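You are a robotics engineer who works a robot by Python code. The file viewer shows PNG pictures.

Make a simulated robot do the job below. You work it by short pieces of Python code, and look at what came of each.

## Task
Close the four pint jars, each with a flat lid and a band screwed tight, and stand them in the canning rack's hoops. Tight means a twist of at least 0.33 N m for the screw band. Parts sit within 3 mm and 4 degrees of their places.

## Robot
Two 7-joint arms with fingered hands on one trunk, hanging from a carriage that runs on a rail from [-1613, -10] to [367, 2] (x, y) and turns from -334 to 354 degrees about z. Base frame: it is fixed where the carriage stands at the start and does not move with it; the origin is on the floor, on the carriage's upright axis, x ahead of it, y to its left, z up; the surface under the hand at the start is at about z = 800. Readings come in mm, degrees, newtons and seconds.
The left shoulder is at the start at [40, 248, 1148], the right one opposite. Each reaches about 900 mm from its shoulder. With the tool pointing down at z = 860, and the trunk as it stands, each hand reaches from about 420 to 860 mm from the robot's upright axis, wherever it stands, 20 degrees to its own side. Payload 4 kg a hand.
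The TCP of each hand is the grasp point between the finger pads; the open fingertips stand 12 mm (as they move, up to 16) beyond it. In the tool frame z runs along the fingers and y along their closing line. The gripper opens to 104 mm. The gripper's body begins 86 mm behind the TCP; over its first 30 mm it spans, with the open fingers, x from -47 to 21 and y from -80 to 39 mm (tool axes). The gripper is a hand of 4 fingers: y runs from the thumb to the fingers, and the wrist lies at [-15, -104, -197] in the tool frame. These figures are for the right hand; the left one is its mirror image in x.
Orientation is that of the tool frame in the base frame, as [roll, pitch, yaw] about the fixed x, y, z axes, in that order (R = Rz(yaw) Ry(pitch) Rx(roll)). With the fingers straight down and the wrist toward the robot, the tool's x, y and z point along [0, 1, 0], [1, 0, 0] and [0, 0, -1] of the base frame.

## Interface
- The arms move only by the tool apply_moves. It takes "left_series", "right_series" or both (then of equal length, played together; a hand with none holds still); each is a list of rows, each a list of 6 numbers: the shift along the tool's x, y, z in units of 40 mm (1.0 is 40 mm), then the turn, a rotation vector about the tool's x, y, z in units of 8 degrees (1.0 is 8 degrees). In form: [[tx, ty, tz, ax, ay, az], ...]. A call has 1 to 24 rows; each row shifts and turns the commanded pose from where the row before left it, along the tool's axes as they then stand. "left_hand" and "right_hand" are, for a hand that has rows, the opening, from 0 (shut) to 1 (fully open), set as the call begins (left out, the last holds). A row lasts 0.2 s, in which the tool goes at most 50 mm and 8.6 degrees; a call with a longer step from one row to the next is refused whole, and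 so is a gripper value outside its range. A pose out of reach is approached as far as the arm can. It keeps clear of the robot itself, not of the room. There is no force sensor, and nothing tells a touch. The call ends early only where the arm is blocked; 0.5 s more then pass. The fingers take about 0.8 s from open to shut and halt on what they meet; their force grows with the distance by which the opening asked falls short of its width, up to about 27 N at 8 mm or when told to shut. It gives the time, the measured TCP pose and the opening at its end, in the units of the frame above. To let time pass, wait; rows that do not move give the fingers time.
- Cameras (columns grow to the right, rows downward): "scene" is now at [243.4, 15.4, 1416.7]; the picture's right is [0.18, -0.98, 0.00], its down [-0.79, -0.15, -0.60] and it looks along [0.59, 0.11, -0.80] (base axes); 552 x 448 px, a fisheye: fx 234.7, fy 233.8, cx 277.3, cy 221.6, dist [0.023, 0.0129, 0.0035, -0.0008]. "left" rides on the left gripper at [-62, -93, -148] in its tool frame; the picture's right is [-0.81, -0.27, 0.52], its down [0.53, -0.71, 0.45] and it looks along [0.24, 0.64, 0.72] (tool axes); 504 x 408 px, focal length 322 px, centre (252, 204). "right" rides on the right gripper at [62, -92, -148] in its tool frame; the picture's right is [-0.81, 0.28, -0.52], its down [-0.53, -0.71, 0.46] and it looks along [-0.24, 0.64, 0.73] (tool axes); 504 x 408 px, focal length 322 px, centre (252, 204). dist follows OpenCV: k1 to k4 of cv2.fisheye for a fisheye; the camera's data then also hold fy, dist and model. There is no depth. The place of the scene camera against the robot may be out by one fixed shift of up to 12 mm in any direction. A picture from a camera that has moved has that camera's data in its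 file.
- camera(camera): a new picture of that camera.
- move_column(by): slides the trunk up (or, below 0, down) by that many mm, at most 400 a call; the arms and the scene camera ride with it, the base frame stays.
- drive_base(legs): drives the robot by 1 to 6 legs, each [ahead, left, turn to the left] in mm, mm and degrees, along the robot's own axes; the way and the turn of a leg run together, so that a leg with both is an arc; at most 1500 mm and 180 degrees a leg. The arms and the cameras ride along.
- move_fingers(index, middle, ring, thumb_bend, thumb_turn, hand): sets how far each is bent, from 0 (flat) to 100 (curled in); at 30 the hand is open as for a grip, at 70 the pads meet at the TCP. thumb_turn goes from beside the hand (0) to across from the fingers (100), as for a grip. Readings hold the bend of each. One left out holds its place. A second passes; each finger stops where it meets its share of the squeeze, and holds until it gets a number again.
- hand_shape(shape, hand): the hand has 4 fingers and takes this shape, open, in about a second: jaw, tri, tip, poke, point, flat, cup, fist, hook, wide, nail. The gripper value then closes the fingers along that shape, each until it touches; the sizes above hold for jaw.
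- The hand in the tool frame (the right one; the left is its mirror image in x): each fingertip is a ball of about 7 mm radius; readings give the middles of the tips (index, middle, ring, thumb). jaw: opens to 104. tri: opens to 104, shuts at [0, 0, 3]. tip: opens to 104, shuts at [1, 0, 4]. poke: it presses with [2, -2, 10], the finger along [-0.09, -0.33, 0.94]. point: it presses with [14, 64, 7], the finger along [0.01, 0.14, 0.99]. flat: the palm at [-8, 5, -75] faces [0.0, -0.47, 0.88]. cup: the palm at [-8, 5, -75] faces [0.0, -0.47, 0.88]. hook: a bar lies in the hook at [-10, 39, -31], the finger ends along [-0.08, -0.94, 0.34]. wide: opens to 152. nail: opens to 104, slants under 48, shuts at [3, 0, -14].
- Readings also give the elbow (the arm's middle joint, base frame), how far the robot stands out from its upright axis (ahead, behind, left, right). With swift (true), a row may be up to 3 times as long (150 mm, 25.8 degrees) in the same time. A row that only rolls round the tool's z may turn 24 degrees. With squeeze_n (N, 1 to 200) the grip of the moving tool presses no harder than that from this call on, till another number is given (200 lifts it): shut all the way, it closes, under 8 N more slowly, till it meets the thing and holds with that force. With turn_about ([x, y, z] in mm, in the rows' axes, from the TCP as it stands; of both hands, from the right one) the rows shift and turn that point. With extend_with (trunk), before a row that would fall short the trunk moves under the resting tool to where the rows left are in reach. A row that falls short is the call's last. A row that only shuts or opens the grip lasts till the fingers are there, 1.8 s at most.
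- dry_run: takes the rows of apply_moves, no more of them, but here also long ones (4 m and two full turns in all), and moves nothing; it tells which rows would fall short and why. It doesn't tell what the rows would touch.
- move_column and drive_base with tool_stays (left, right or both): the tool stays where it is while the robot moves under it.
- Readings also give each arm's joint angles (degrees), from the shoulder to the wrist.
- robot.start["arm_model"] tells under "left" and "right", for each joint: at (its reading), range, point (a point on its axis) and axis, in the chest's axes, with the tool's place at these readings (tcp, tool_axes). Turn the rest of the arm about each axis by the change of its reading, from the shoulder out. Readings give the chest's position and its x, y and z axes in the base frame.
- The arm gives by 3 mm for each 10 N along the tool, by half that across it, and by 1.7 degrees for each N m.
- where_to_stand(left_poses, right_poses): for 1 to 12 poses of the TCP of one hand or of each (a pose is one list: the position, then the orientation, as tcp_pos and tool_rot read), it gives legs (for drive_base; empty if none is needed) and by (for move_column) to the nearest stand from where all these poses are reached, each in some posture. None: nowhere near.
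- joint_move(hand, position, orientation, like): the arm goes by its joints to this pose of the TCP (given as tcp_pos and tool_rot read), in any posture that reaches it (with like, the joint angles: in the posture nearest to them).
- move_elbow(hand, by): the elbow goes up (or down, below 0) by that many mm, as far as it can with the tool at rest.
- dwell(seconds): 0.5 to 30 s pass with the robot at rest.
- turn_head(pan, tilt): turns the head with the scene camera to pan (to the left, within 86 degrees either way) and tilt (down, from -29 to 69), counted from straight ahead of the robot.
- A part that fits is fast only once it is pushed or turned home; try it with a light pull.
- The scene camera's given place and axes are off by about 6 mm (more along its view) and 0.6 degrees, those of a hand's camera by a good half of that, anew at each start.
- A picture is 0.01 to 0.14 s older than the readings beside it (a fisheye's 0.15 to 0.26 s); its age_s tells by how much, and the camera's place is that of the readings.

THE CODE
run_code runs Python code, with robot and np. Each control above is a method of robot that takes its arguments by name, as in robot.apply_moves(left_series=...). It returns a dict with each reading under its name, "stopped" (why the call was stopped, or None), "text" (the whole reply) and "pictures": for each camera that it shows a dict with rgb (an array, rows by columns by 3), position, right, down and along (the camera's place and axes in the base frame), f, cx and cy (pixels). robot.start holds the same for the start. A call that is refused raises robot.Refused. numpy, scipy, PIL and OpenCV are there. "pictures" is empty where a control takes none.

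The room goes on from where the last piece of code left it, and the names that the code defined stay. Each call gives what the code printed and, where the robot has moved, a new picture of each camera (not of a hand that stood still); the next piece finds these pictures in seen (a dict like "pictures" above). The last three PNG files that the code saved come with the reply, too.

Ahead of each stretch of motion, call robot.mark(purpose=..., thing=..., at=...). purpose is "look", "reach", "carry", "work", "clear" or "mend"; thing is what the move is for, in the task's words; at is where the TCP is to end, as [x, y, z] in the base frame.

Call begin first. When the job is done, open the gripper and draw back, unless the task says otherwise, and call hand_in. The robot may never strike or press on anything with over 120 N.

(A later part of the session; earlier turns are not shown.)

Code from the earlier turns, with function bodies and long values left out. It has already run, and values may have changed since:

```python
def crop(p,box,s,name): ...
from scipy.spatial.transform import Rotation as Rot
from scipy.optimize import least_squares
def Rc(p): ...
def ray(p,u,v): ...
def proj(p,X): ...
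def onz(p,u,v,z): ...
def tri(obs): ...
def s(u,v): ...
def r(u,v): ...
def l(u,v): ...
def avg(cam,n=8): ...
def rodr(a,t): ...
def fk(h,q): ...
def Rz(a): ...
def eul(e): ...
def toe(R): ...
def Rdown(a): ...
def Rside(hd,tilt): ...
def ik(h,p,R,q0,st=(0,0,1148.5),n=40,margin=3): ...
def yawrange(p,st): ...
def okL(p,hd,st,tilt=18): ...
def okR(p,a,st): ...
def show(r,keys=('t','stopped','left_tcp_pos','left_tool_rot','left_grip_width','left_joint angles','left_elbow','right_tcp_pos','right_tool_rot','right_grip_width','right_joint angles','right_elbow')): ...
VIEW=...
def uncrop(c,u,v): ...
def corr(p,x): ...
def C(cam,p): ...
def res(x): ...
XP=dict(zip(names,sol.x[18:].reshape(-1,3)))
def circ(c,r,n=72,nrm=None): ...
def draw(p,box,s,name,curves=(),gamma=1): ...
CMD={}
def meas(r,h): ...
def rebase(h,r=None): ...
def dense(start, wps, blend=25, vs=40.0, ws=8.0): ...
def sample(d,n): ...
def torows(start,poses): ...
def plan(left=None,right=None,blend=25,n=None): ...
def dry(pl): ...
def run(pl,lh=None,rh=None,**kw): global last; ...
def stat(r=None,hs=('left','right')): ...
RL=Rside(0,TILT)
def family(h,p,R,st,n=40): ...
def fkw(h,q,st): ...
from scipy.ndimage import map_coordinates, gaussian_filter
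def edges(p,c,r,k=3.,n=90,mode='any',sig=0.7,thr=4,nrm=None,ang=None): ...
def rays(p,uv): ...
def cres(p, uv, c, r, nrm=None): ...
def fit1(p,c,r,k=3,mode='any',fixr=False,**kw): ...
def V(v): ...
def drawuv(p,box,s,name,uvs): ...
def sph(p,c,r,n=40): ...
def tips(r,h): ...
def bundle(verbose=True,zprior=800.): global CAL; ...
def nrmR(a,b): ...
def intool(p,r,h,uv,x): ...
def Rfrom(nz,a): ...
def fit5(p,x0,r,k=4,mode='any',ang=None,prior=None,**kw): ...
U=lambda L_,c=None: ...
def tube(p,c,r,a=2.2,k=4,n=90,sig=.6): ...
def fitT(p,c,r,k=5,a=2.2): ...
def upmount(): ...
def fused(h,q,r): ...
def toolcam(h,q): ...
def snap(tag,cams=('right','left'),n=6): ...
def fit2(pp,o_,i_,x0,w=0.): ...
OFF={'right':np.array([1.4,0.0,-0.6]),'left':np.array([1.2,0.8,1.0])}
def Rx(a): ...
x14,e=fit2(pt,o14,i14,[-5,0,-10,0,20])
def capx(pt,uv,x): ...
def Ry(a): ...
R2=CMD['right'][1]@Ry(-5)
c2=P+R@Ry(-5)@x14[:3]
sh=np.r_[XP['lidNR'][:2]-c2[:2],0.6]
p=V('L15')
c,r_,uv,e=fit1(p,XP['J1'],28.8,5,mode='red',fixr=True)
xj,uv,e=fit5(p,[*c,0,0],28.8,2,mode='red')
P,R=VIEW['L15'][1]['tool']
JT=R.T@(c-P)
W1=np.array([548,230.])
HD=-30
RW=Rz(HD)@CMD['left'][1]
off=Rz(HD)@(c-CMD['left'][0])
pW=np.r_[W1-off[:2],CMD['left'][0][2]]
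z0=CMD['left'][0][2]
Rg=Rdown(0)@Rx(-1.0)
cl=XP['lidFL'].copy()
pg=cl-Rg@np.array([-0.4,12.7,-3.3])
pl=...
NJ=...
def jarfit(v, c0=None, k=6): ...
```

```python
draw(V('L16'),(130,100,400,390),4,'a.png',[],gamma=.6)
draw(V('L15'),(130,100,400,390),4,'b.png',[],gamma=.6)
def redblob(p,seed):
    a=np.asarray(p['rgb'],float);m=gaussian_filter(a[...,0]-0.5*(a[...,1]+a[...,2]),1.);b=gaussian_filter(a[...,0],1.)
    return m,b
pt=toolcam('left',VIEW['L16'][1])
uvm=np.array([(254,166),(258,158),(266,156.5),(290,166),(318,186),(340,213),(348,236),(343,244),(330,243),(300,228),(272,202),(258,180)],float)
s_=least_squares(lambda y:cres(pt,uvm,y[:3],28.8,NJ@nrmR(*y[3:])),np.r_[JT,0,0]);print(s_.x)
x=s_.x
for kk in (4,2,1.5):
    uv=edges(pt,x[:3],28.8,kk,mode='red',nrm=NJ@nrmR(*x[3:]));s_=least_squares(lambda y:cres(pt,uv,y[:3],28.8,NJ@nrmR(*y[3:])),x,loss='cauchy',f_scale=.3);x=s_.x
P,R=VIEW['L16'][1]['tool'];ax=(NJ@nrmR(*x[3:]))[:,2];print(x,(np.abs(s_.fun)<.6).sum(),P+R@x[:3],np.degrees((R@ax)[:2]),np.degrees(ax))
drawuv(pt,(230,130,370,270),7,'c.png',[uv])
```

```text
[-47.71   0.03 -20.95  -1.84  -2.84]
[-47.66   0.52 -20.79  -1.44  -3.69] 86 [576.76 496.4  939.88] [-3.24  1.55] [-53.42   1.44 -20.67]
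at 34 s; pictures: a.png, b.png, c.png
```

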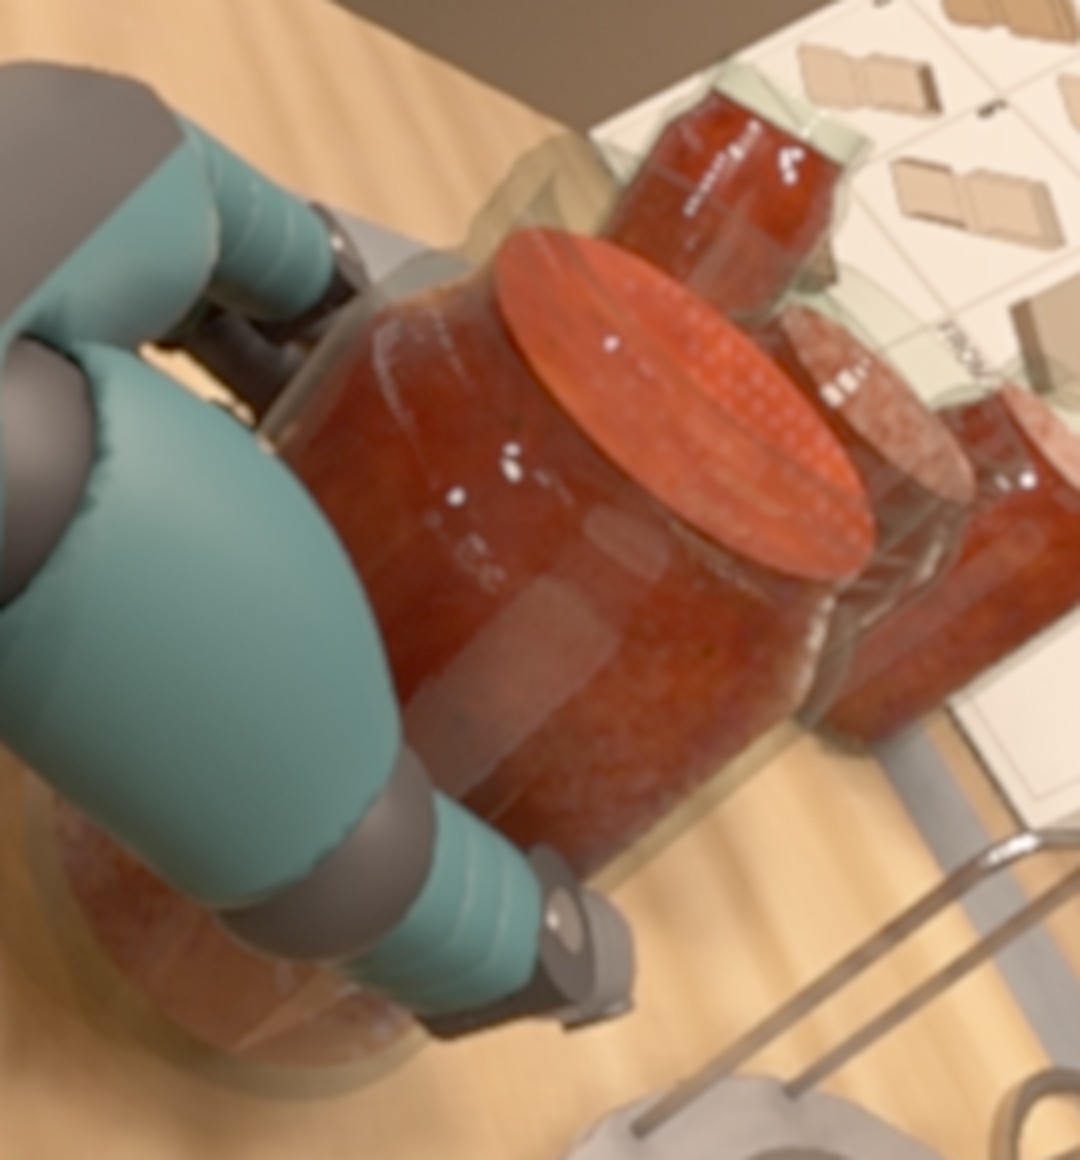

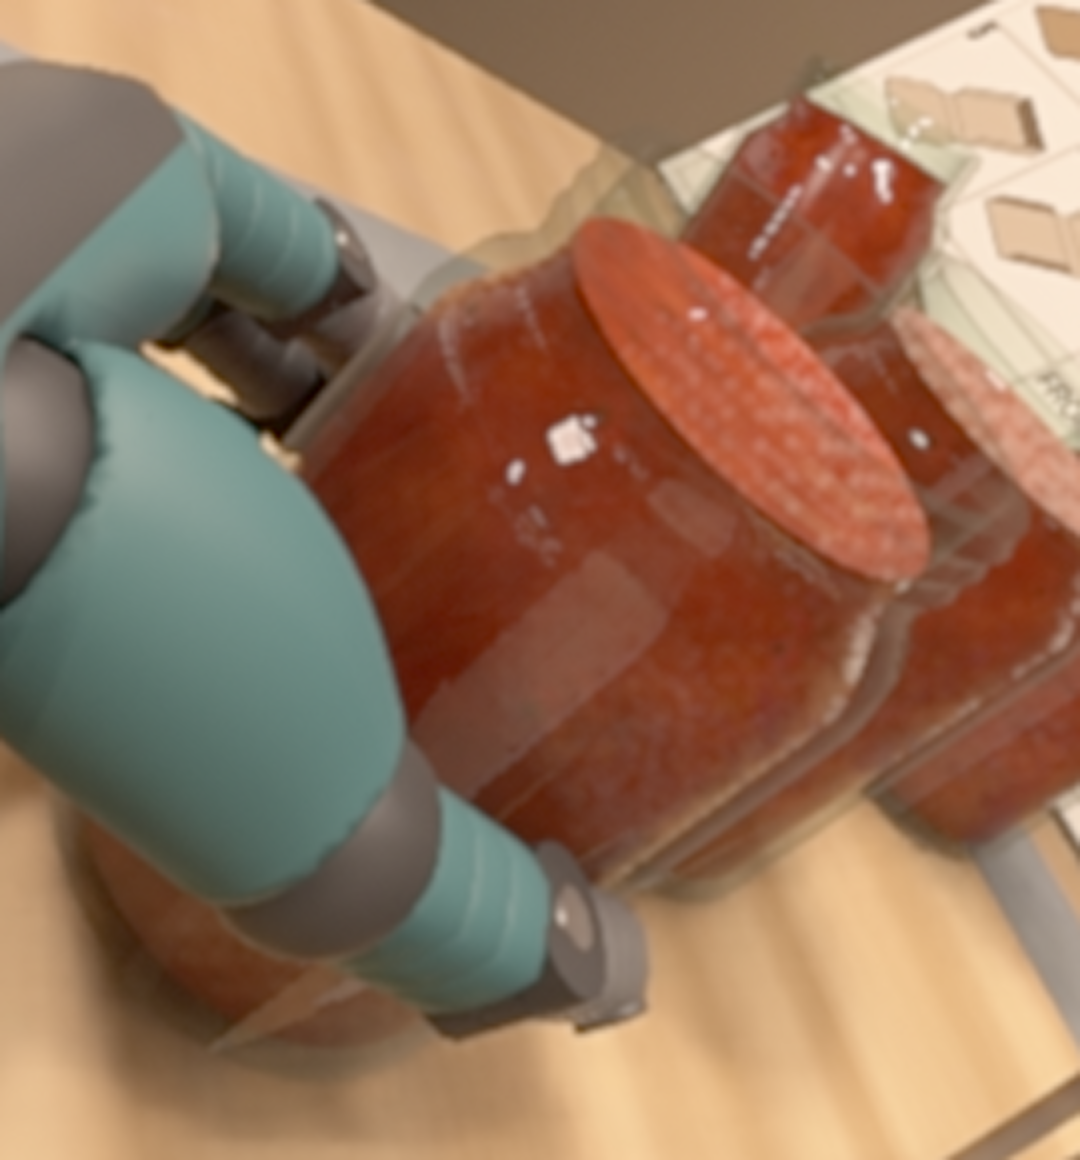

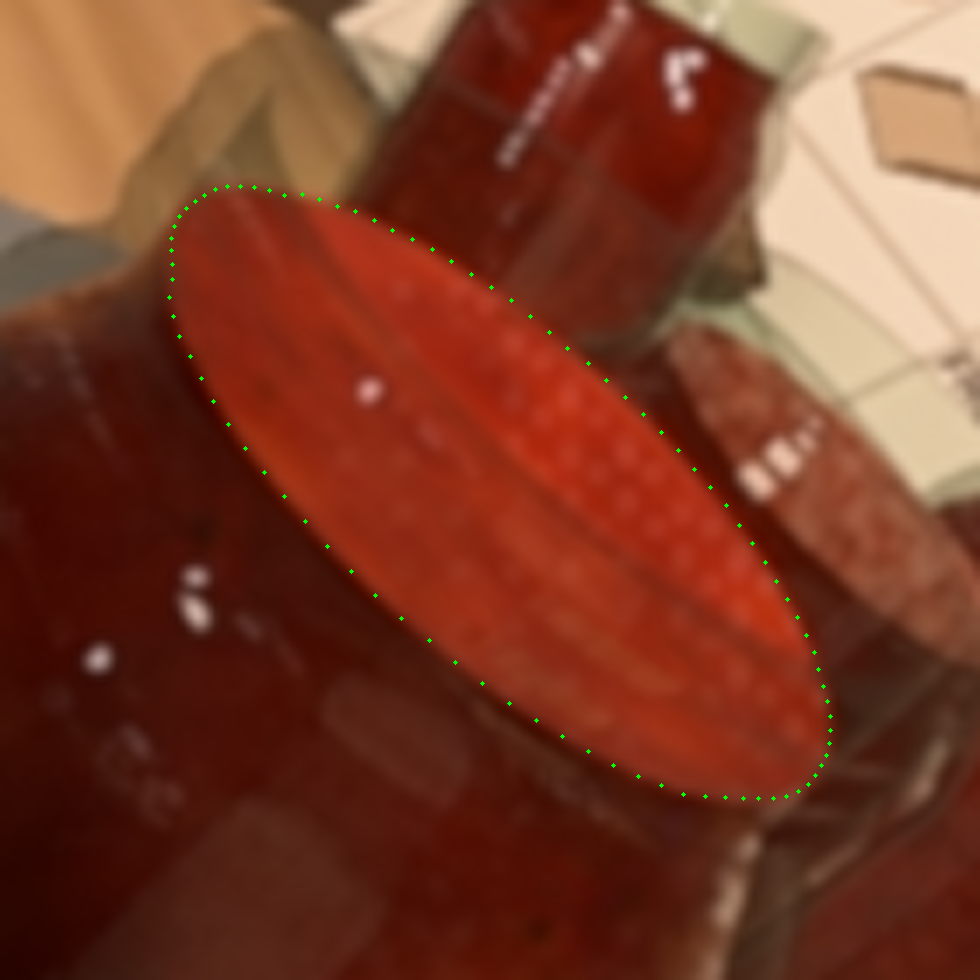

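```python
JT=x[:3].copy();JA=x[3:].copy()
def jarfit(v,k=6,pr=True):
    global JT,JA
    pt=toolcam('left',VIEW[v][1]);best=None
    for dx,dz in [(0,0),(3,0),(6,0),(0,-4),(4,-4),(8,-4),(-3,0),(0,4),(-5,4)]:
        x=np.r_[JT+[dx,0,dz],JA]
        try:
            for kk in (k,3,1.5):
                uv=edges(pt,x[:3],28.8,kk,mode='red',nrm=NJ@nrmR(*x[3:]),n=60)
                s_=least_squares(lambda y:cres(pt,uv,y[:3],28.8,NJ@nrmR(*y[3:])),x,loss='cauchy',f_scale=.3);x=s_.x
        except Exception: continue
        n=(np.abs(s_.fun)<.6).sum()
        if best is None or n>best[0]:best=(n,x.copy())
        if n>=52:break
    n,x=best;ax=(NJ@nrmR(*x[3:]))[:,2];P,R=VIEW[v][1]['tool']
    if n>=40: JT,JA=x[:3].copy(),x[3:].copy()
    if pr:print(v,'sauce tool',x[:3],'axis',np.degrees(ax),'n',n,'/60 | world',P+R@x[:3],'tilt deg',np.degrees((R@ax)[:2]))
    return P+R@x[:3],R@ax
run({h:v[3:10] for h,v in pl.items()});stat()
snap('17',('left',));jarfit('L17')
```

```text
t 36.3 stopped None chest [223.5, 1.6, 1224.9]
left pos [531.7 297.4 895.9] rot [179.0, 72.0, 153.8] err [-0.48 -1.11  0.76] [ 0.28 -0.13  0.2 ] w 74.1
   q [-32.4, 29.6, -19.5, 131.9, -39.4, -24.1, 132.8] elbow [-35.9, 317.4, 967.3]
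   tips [[-5.1, 40.0, 3.8], [10.6, 41.0, 3.9], [28.5, 41.0, 0.3], [-0.1, -44.0, 3.7]] bend [45.0, 44.0, 45.0, 39.0, 99.0]
right pos [744.1 124.4 862.3] rot [179.0, 0.0, 89.9] err [ 0.28 -0.45  0.48] [-0.   0.  -0.1] w 94.5
   q [71.7, 36.3, -96.4, 109.4, -146.9, 89.1, -73.2] elbow [685.9, -231.6, 1133.6]
   tips [[8.8, 53.7, 3.8], [-8.9, 54.6, 4.5], [-24.7, -7.0, -55.6], [-0.7, -54.8, 2.5]] bend [34.0, 34.0, 95.0, 34.0, 98.0]
L17 sauce tool [-47.1    1.35 -21.88] axis [-53.15   2.09 -21.3 ] n 57 /60 | world [526.2  301.92 946.56] tilt deg [-2.73  3.25]
at 36 s; pictures: scene, right, left
```

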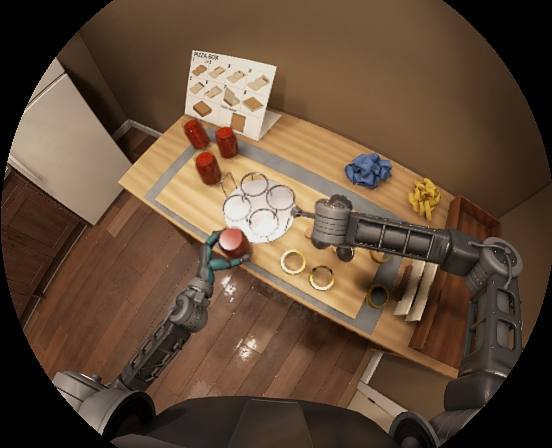

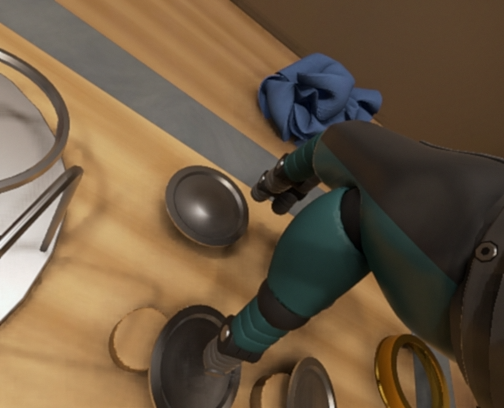

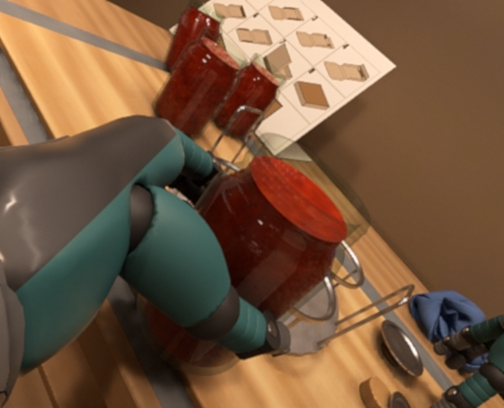

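```python
def upright(R,ax_tool):
    a=R@ax_tool;v=np.cross(a,[0,0,1.]);s=np.linalg.norm(v)
    return Rot.from_rotvec(v/s*np.arcsin(s)).as_matrix()@R if s>1e-6 else R
axt=(NJ@nrmR(*JA))[:,2]
P,R=VIEW['L17'][1]['tool'];E_=R@CMD['left'][1].T
Rw=upright(E_@RW,axt);pW=np.r_[W1,919.0]-Rw@JT;Rc_=E_.T@Rw;eo=P-CMD['left'][0];print(pW,toe(Rw),eo)
pWc=pW-eo*.6
pl=plan(left=[(pWc+[-3,6,24],Rc_,1.5),(pWc+[0,0,8],Rc_,3),(pWc+[0,0,-1],Rc_,8)],right=[(pg-OFF['right']+[0,0,30],Rg)],blend=10)
print(len(pl['left']),dry(pl))
robot.mark(purpose='carry',thing='pint jar',at=[float(v) for v in pW])
run(pl);stat()
snap('18',('left','right','scene'));jarfit('L18')
```

```text
[550.68 229.08 867.13] [174.41  68.06 144.93] [-0.77 -0.23 -0.14]
6 every row is in reach
left fingertips at the last pose, as now bent (base frame): [[577.0, 262.0, 870.0], [572.0, 266.0, 855.0], [564.0, 271.0, 841.0], [533.0, 190.0, 862.0]]
right fingertips at the last pose, as now bent (base frame): [[827.0, 166.0, 851.0], [827.0, 148.0, 851.0], [765.0, 132.0, 909.0], [718.0, 157.0, 850.0]]
t 37.9 stopped None chest [224.9, 1.0, 1224.5]
left pos [551.6 229.7 867. ] rot [174.6, 68.3, 144.9] err [0.45 0.48 0.78] [ 0.08 -0.3  -0.01] w 74.5
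   q [-27.6, 24.7, -30.0, 127.0, -44.5, -26.1, 127.1] elbow [-10.5, 294.9, 945.1]
   tips [[-5.1, 40.0, 3.8], [10.6, 41.0, 3.9], [27.9, 40.4, 0.1], [-1.5, -43.3, 3.4]] bend [45.0, 44.0, 45.0, 39.0, 99.0]
right pos [773.  156.7 854.6] rot [179.0, 0.0, 89.9] err [ 0.77 -0.41 -0.29] [-0.   0.  -0.1] w 94.5
   q [72.0, 30.8, -95.7, 99.3, -145.9, 85.6, -76.3] elbow [683.4, -201.6, 1128.5]
   tips [[8.8, 53.7, 3.8], [-8.9, 54.6, 4.5], [-24.7, -7.0, -55.6], [-0.7, -54.8, 2.5]] bend [34.0, 34.0, 95.0, 34.0, 98.0]
L18 sauce tool [-47.74   1.57 -21.81] axis [-53.13   2.38 -21.32] n 57 /60 | world [549.3  231.16 918.7 ] tilt deg [-0.08  0.42]
at 38 s; pictures: scene, right, left
```

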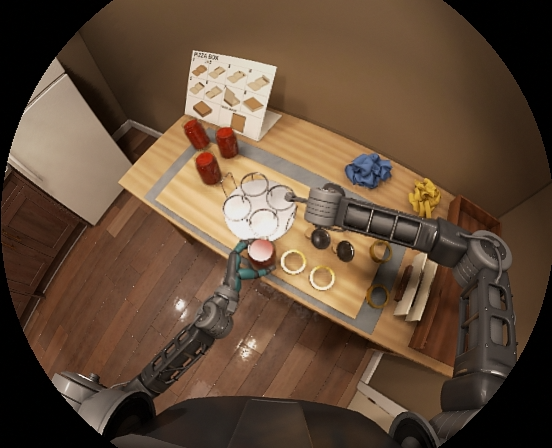

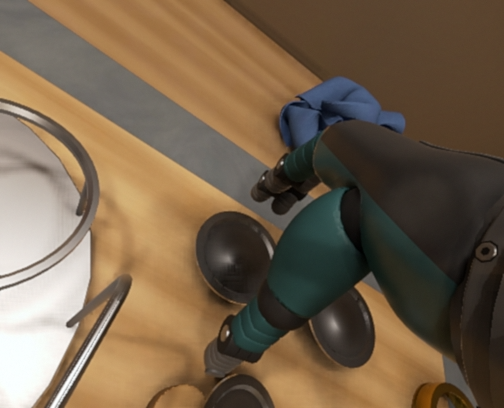

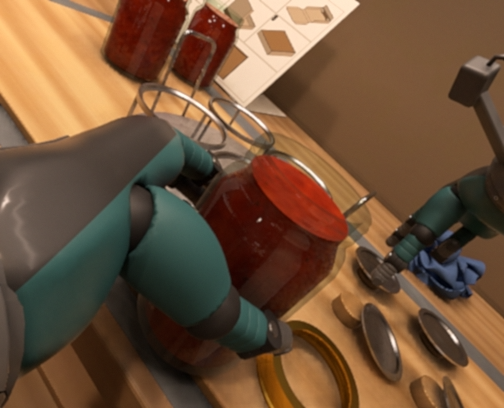

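```python
robot.mark(purpose='reach',thing='flat lid',at=[float(v) for v in pg])
last=robot.move_fingers(index=31,middle=31.8,thumb_bend=49,hand='right');stat(hs=('right',));print(last['right_shape'])
snap('19',('right','left'));pt=toolcam('right',VIEW['R19'][1]);T=np.array(last['right_fingertips'])
c,r_,uv,e=fit1(V('R19'),XP['lidFL'],32.8,4,fixr=True);print(c,e,len(uv))
draw(pt,(190,130,350,370),5,'a.png',[sph(pt,T[0],7),sph(pt,T[1],7),sph(pt,T[3],7)],gamma=.55)
p=V('L19');Tw=tips(last,'right')
draw(p,(320,190,504,408),6,'b.png',[circ(XP['lidFL'],33.2),circ(XP['lidFR'],33.2),sph(p,Tw[0],7),sph(p,Tw[1],7),sph(p,Tw[3],7)],gamma=.7)
```

```text
t 40.0 stopped None chest [224.9, 0.8, 1224.4]
right pos [772.7 156.4 854.4] rot [179.0, 0.0, 89.9] err [ 0.47 -0.71 -0.49] [-0.   0.  -0.1] w 67.9
   q [71.9, 30.9, -95.8, 99.4, -145.9, 85.6, -76.2] elbow [686.9, -202.3, 1131.4]
   tips [[6.3, 47.7, 6.1], [-10.8, 58.2, 4.1], [-24.7, -7.0, -55.6], [2.9, -34.9, 2.6]] bend [36.0, 31.0, 95.0, 46.0, 98.0]
fingers
[786.44 157.01 827.81] 0.2795374936790106 19
at 40 s; pictures: scene, right, a.png, b.png
```

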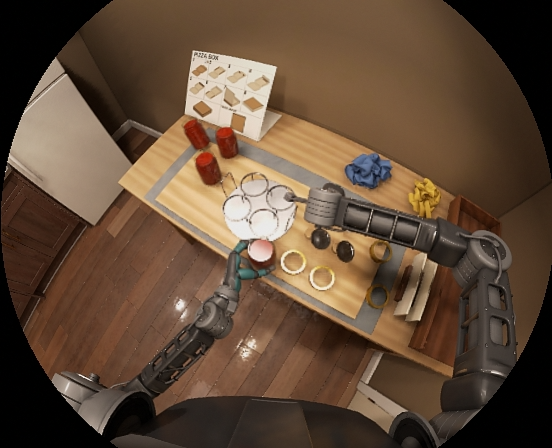

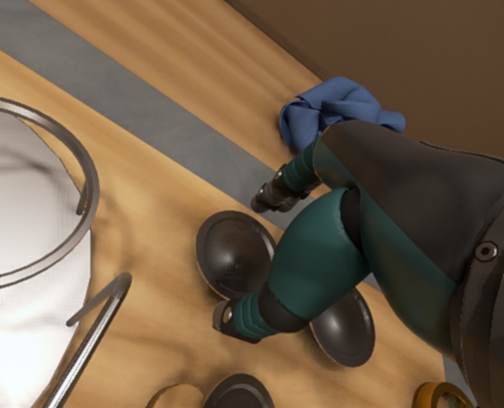

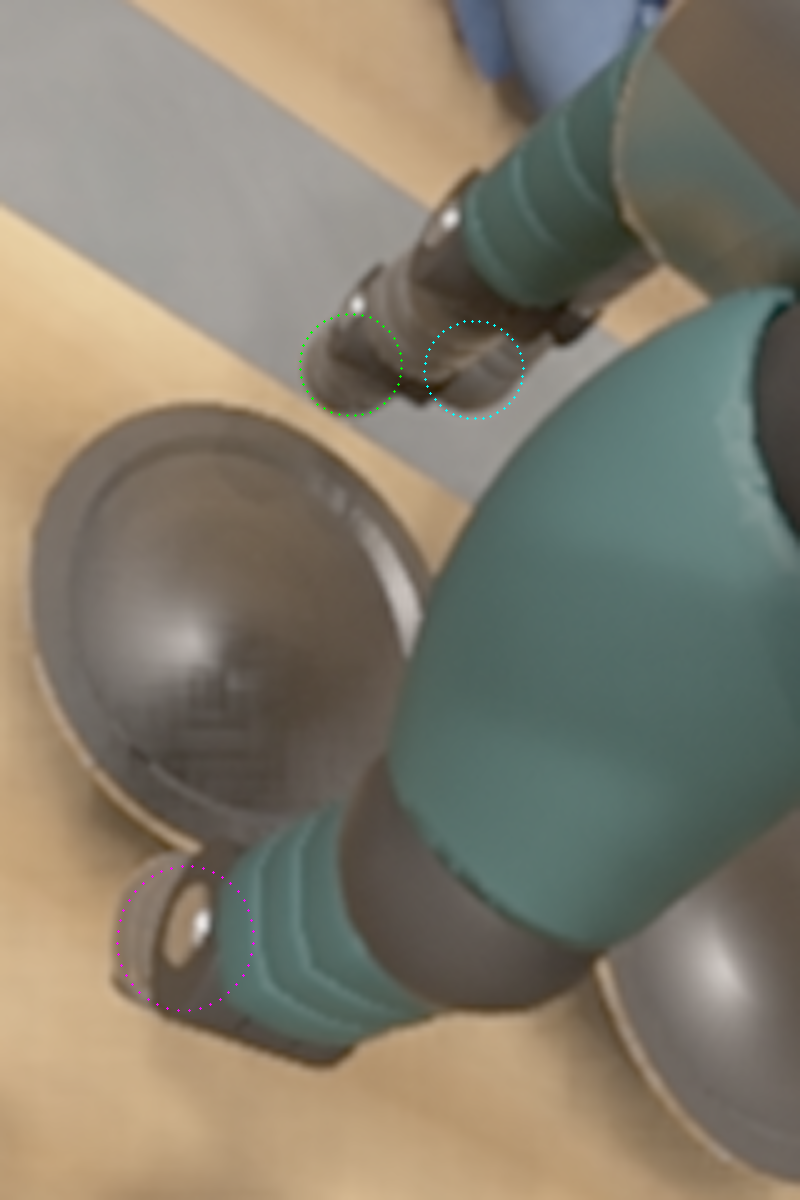

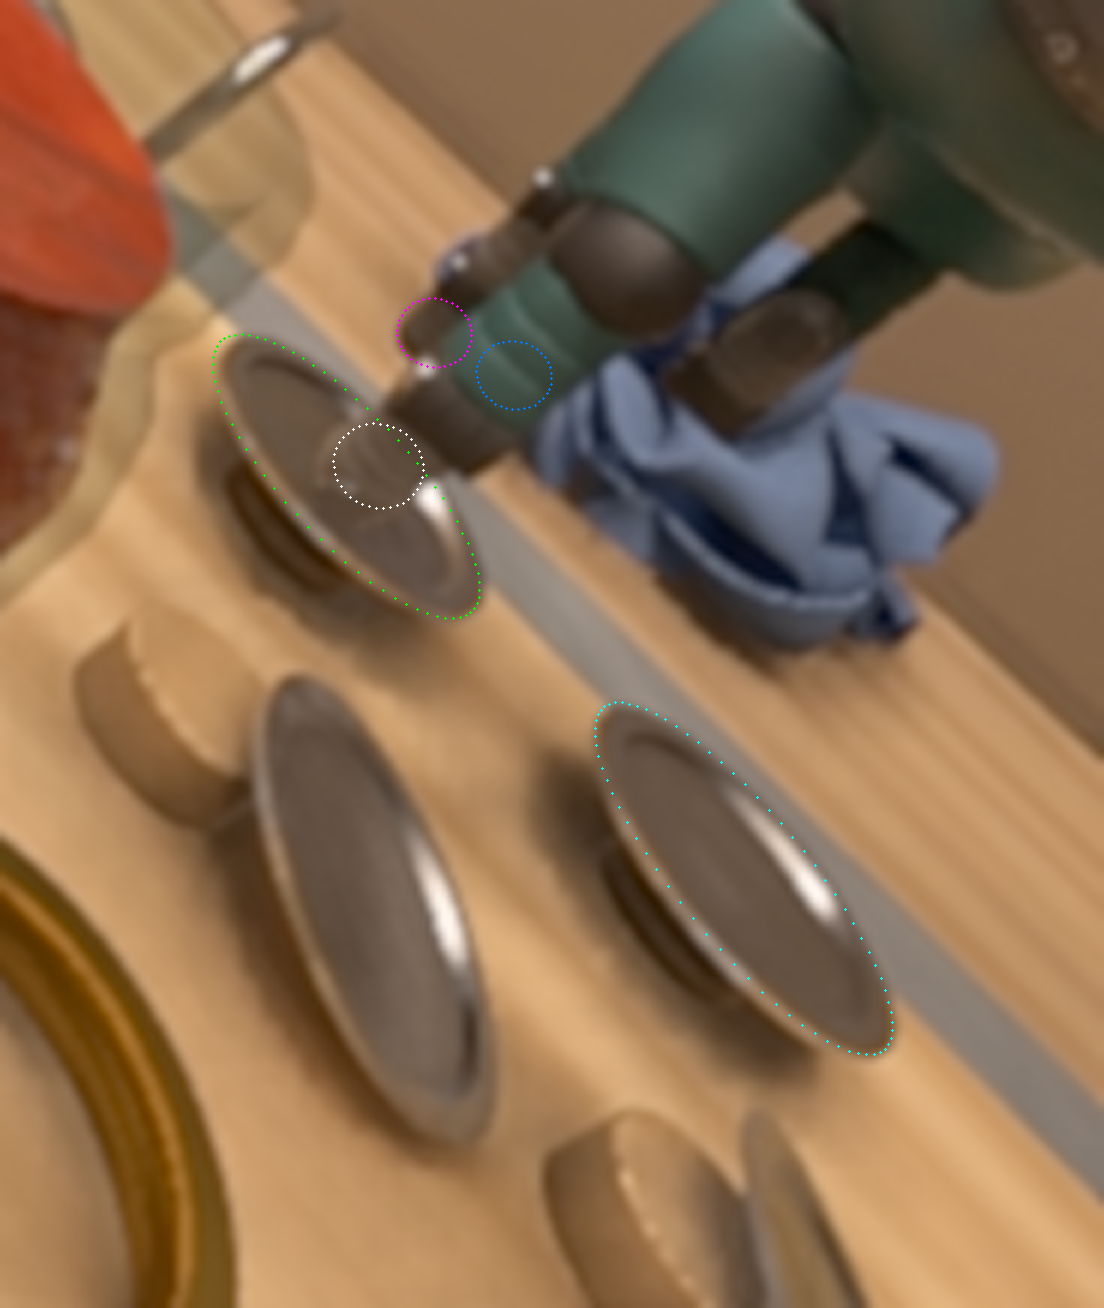

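```python
print('idx DIP',capx(pt,uncrop((190,130,5),357,303),6.3+7.3),'PIP',capx(pt,uncrop((190,130,5),443,226),6.3+8),'th',capx(pt,uncrop((190,130,5),188,925),2.9+7.3))
last=robot.move_fingers(middle=38,hand='right');stat(hs=('right',))
snap('20',('right',));pt=toolcam('right',VIEW['R20'][1]);T=np.array(last['right_fingertips'])
draw(pt,(230,135,335,240),10,'a.png',[sph(pt,T[0],7),sph(pt,T[1],7)],gamma=.55)
```

```text
idx DIP [13.6  44.05 -8.41] PIP [ 14.3   41.81 -29.51] th [ 10.2  -41.01 -15.65]
t 40.9 stopped None chest [224.9, 0.8, 1224.4]
right pos [772.7 156.4 854.4] rot [179.0, 0.0, 89.9] err [ 0.47 -0.71 -0.49] [-0.   0.  -0.1] w 71.3
   q [71.9, 30.9, -95.8, 99.4, -145.9, 85.6, -76.2] elbow [686.9, -202.3, 1131.4]
   tips [[6.5, 51.5, 4.4], [-11.1, 49.6, 4.7], [-24.7, -7.0, -55.6], [2.9, -34.9, 2.6]] bend [34.0, 37.0, 95.0, 46.0, 98.0]
at 41 s; pictures: scene, right, a.png
```

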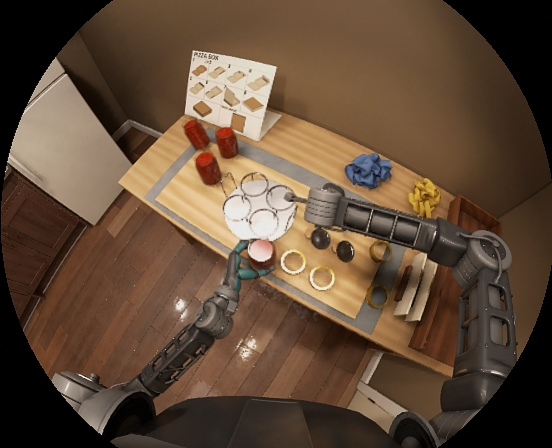

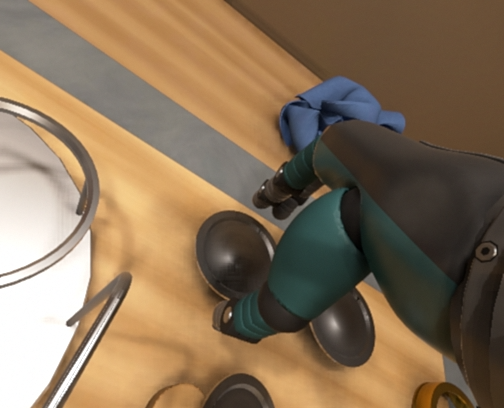

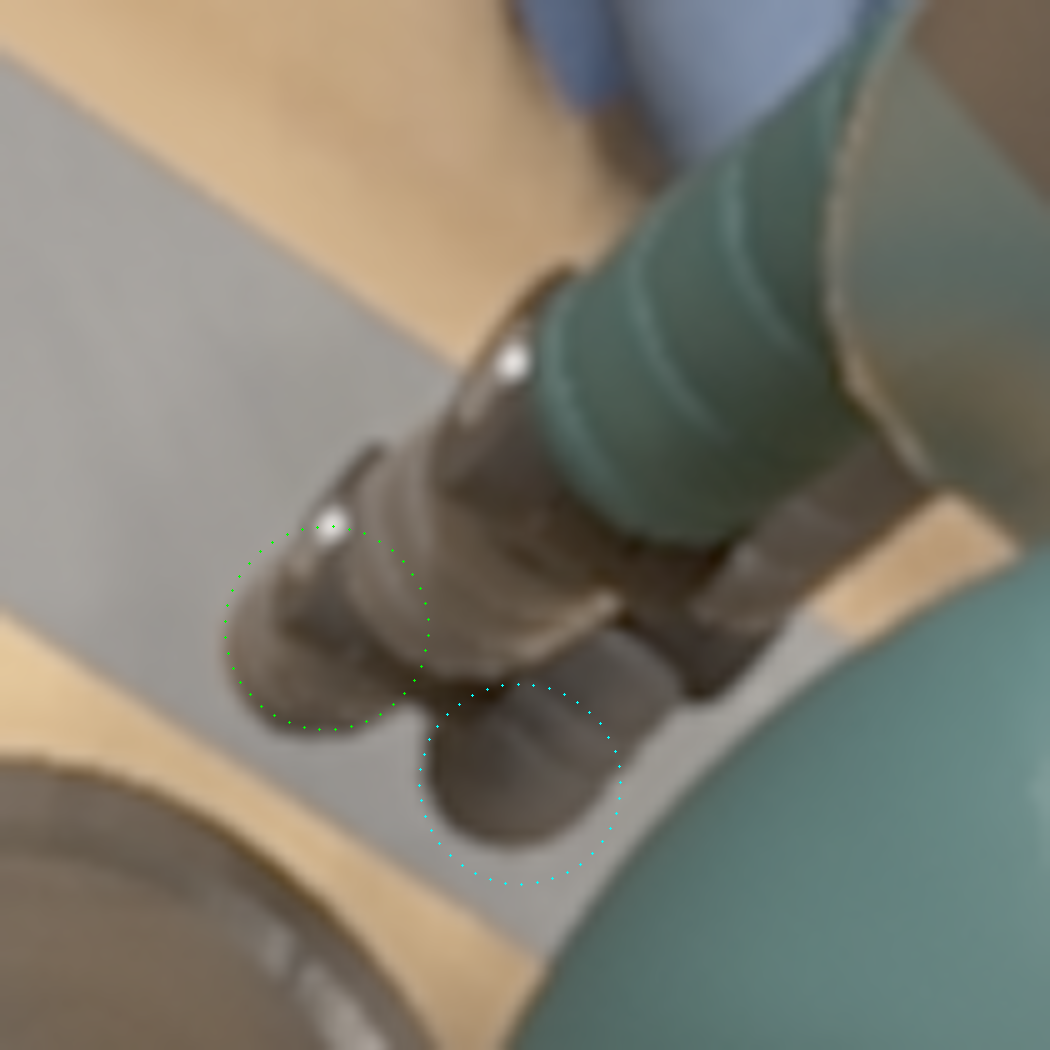

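```python
run(plan(right=[CMD['right']],n=1),rh=0.81);stat(hs=('right',));print(last['right_shape'])
last=robot.move_fingers(thumb_bend=47,thumb_turn=100,hand='right');stat(hs=('right',))
snap('21',('right',));pt=toolcam('right',VIEW['R21'][1]);T=np.array(last['right_fingertips'])
draw(pt,(195,135,335,375),6,'a.png',[sph(pt,T[0],7),sph(pt,T[1],7),sph(pt,T[3],7)],gamma=.55)
```

```text
t 41.7 stopped None chest [224.9, 0.8, 1224.4]
right pos [772.7 156.4 854.4] rot [179.0, 0.0, 89.9] err [ 0.47 -0.71 -0.49] [-0.   0.  -0.1] w 83.4
   q [71.9, 30.9, -95.8, 99.4, -145.9, 85.6, -76.2] elbow [686.9, -202.3, 1131.4]
   tips [[9.4, 49.2, 4.5], [-9.2, 49.4, 3.9], [-24.7, -7.0, -55.6], [-0.1, -51.2, 3.0]] bend [38.0, 38.0, 95.0, 38.0, 98.0]
tri
t 42.7 stopped None chest [224.9, 0.8, 1224.4]
right pos [772.7 156.4 854.4] rot [179.0, 0.0, 89.9] err [ 0.47 -0.71 -0.49] [-0.   0.  -0.1] w 72.8
   q [71.9, 30.9, -95.8, 99.4, -145.9, 85.6, -76.2] elbow [686.9, -202.3, 1131.4]
   tips [[9.4, 49.2, 4.5], [-9.2, 49.4, 3.9], [-24.7, -7.0, -55.6], [0.3, -38.0, 3.3]] bend [38.0, 38.0, 95.0, 45.0, 99.0]
at 43 s; pictures: scene, a.png
```

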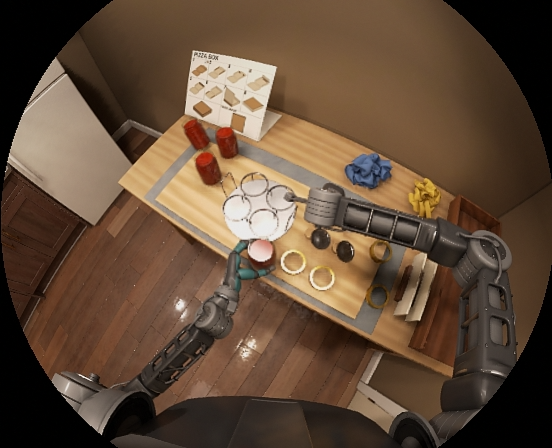

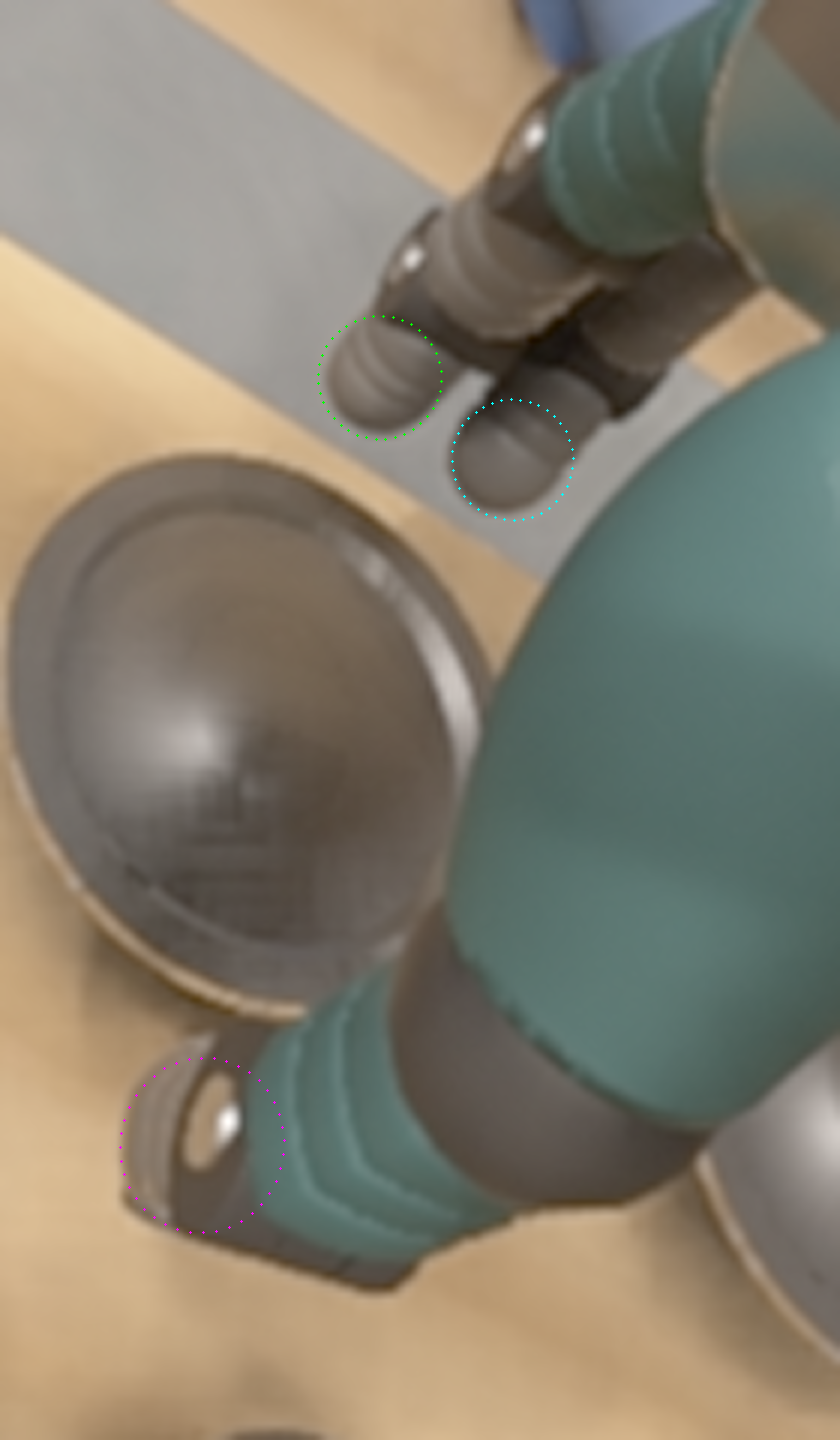

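```python
P,R=VIEW['R21'][1]['tool'];OFF['right']=np.array([0.8,-0.4,-0.4]);cl=np.array([786.4,156.8,827.8])
Rg=Rdown(0)@Rx(-0.8)
pa=cl-Rg@np.array([0,6.3,-3.3]);pg=cl-Rg@np.array([0,12.3,-3.3]);o=OFF['right'];print(pa,pg)
robot.mark(purpose='reach',thing='flat lid',at=[float(v) for v in pg])
run(plan(right=[(pa-o+[0,0,20],Rg,3),(pa-o+[0,0,3],Rg,4),(pg-o,Rg,10)],blend=0));stat(hs=('right',))
snap('22',('right',));P,R=VIEW['R22'][1]['tool'];print('pred',R.T@(cl-P))
pt=toolcam('right',VIEW['R22'][1]);T=np.array(last['right_fingertips'])
c,r_,uv,e=fit1(pt,R.T@(cl-P),32.8,3,fixr=True);print(c,e,len(uv))
drawuv(pt,(195,165,335,375),6,'a.png',[uv,proj(pt,sph(pt,T[0],7)),proj(pt,sph(pt,T[1],7))])
```

```text
[780.15 156.8  824.41] [774.15 156.8  824.33]
t 44.2 stopped None chest [224.9, 0.8, 1224.4]
right pos [773.9 157.9 826.2] rot [179.0, 0.0, 89.9] err [0.55 0.7  1.47] [-0.  -0.2 -0.1] w 72.7
   q [69.8, 29.6, -97.3, 96.2, -148.0, 82.9, -75.2] elbow [682.1, -195.0, 1118.8]
   tips [[9.4, 49.2, 4.5], [-9.2, 49.4, 3.9], [-24.7, -7.0, -55.6], [0.3, -38.0, 3.3]] bend [38.0, 38.0, 95.0, 46.0, 99.0]
pred [-0.71 13.07 -2.05]
[-2.19 14.21 -2.05] 0.24053164583061518 7
at 44 s; pictures: scene, right, a.png
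```

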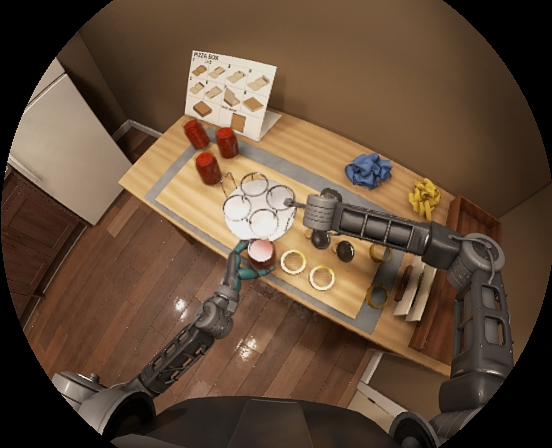

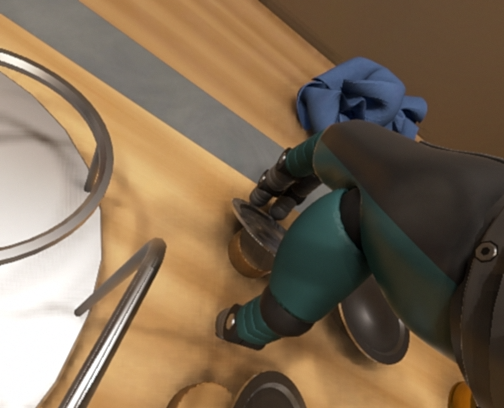

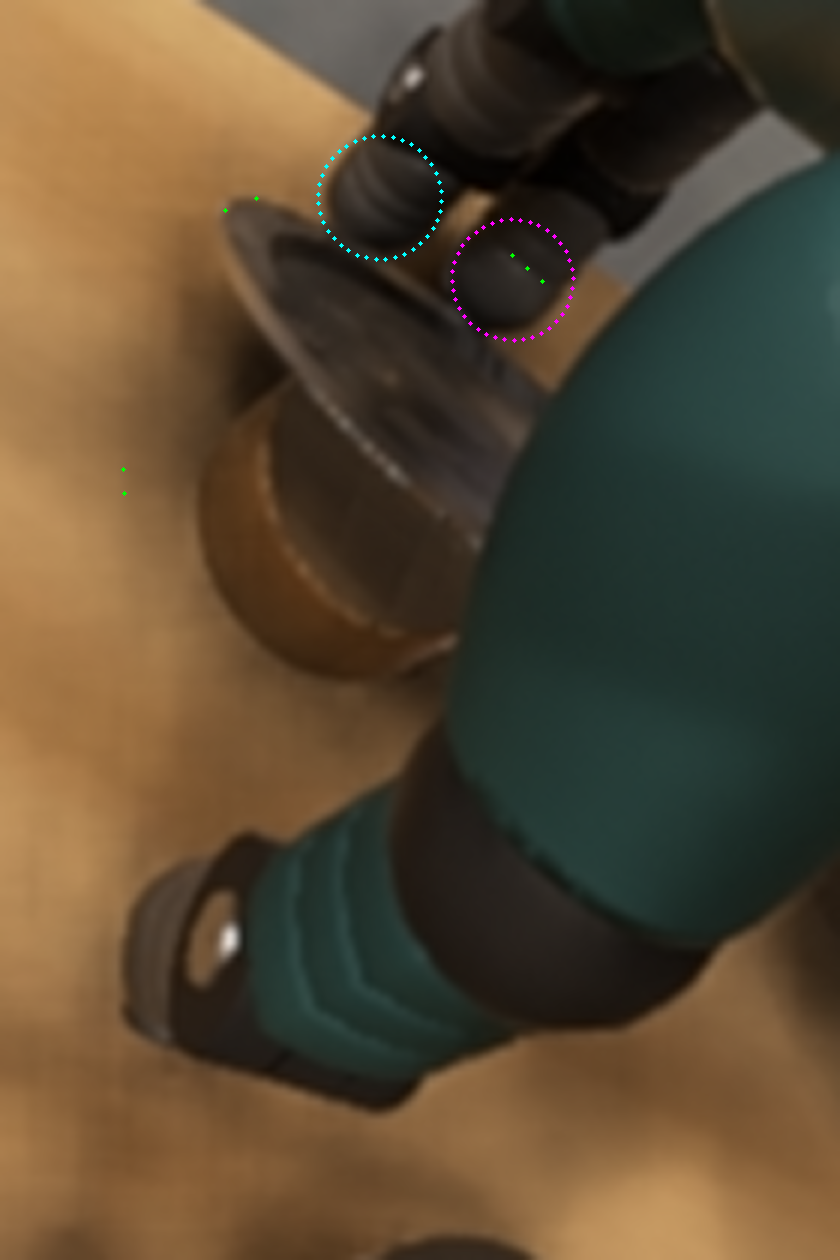

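```python
snap('22',('left',));pL=V('L22');pR=V('R22');Tw=tips(last,'right')
draw(pL,(335,215,435,315),11,'b.png',[sph(pL,Tw[0],7),sph(pL,Tw[1],7),sph(pL,Tw[3],7)],gamma=.7)
draw(pR,(220,180,300,285),11,'a.png',[],gamma=.45)
cr=(195,165,6);o22=U([(250,198),(228,208),(232,250),(270,320),(330,395),(400,470),(480,548),(300,218),(370,262),(440,310),(510,365),(550,400)])
s_=least_squares(lambda x:cres(pR,o22,x[:3],32.8,nrmR(*x[3:5])),[788,157,835,0,30]);print(s_.x,np.sqrt(np.mean(s_.fun**2)))
E_=circ(s_.x[:3],33.2,360,nrmR(*s_.x[3:5]));print(E_[E_[:,2].argmin()],E_[E_[:,2].argmax()],Tw)
```

```text
[768.51 160.25 861.34   6.01  36.34] 0.23013611827247316
[794.77 156.14 841.44] [742.26 164.36 881.25] [[823.19 167.21 822.56]
 [823.34 148.61 823.16]
 [765.89 133.21 881.67]
 [735.96 158.27 822.24]]
at 44 s; pictures: b.png, a.png
```

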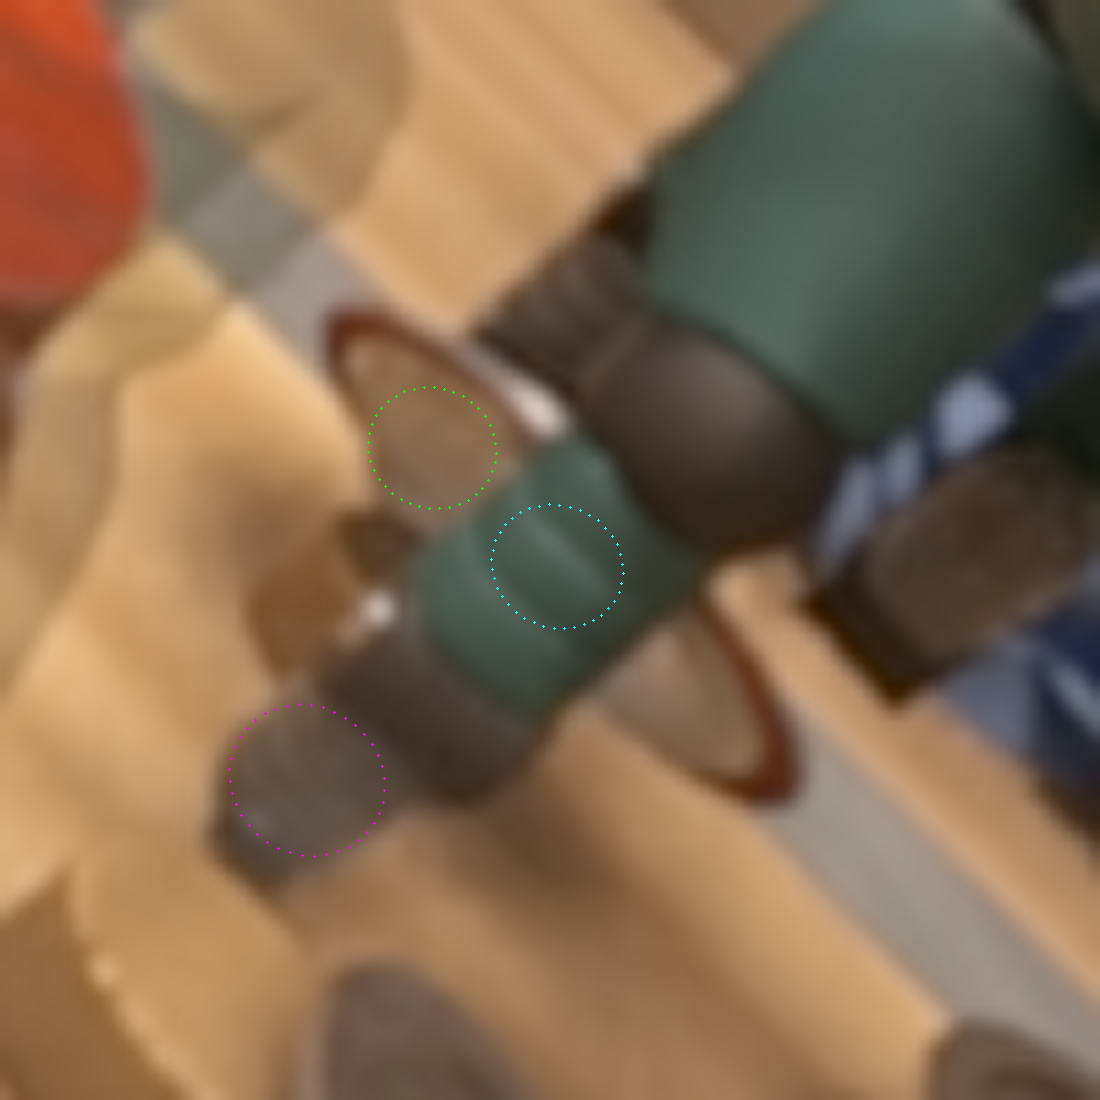

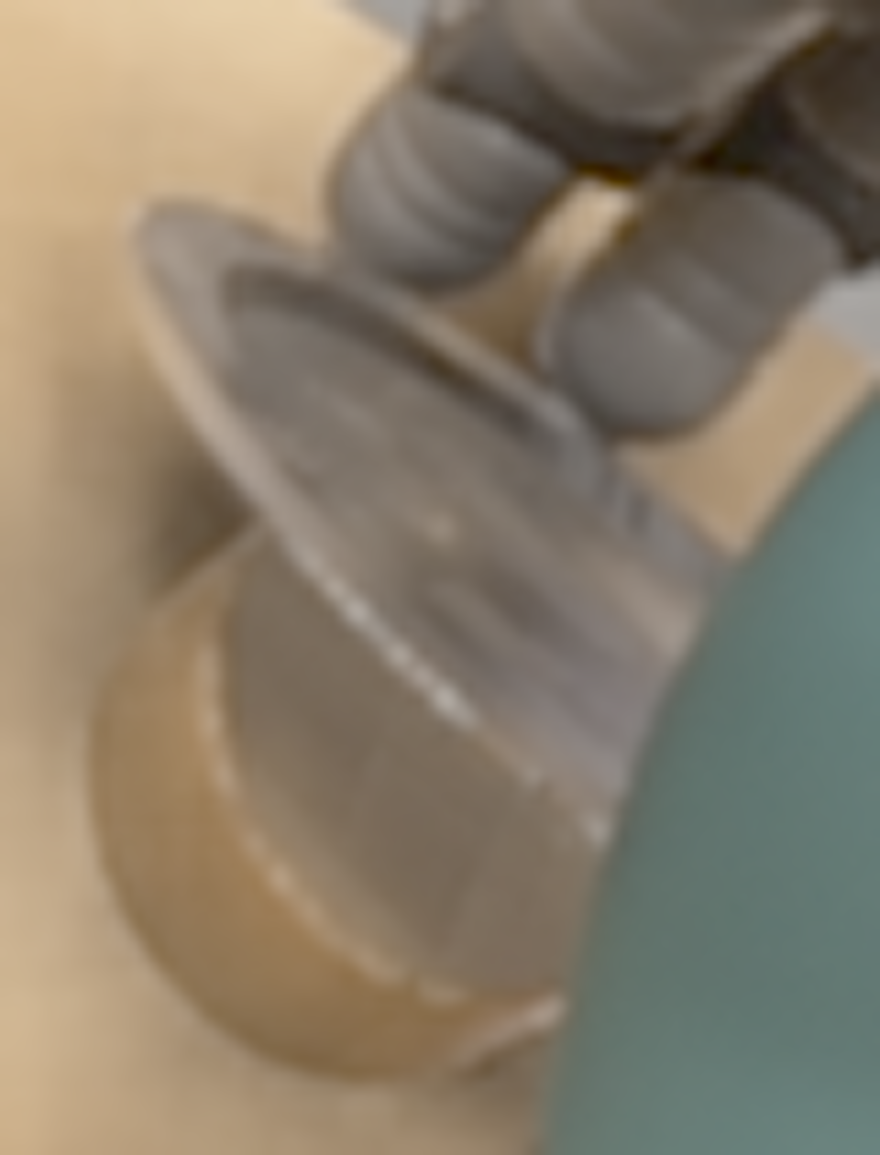

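```python
l22=U([(328,335),(352,308),(400,318),(460,345),(722,610),(775,690),(798,770),(770,805),(700,775),(620,722),(345,400)],(335,215,11))
s_=least_squares(lambda x:np.r_[cres(pR,o22,x[:3],33,nrmR(*x[3:5])),cres(pL,l22,x[:3],33.3,nrmR(*x[3:5]))],[788,157,835,0,35]);print(s_.x,np.sqrt(np.mean(s_.fun**2)))
E_=circ(s_.x[:3],33.2,360,nrmR(*s_.x[3:5]));print(E_[E_[:,2].argmin()],E_[E_[:,2].argmax()])
for t in Tw[[0,1]]:
    d=np.linalg.norm(E_-t,axis=1);print(t,E_[d.argmin()],d.min(),'to plane',(t-s_.x[:3])@nrmR(*s_.x[3:5])[:,2])
```

```text
[790.75 153.63 836.02   4.84  34.61] 0.5258845938657475
[817.7  149.84 817.  ] [763.8  157.42 855.03]
[823.19 167.21 822.56] [816.56 166.25 819.38] 7.4149822111569215 to plane 6.2903310880732
[823.34 148.61 823.16] [817.61 149.26 817.  ] 8.436737563088112 to plane 8.349785912879627
at 44 s; pictures: none, as the robot has not moved
```

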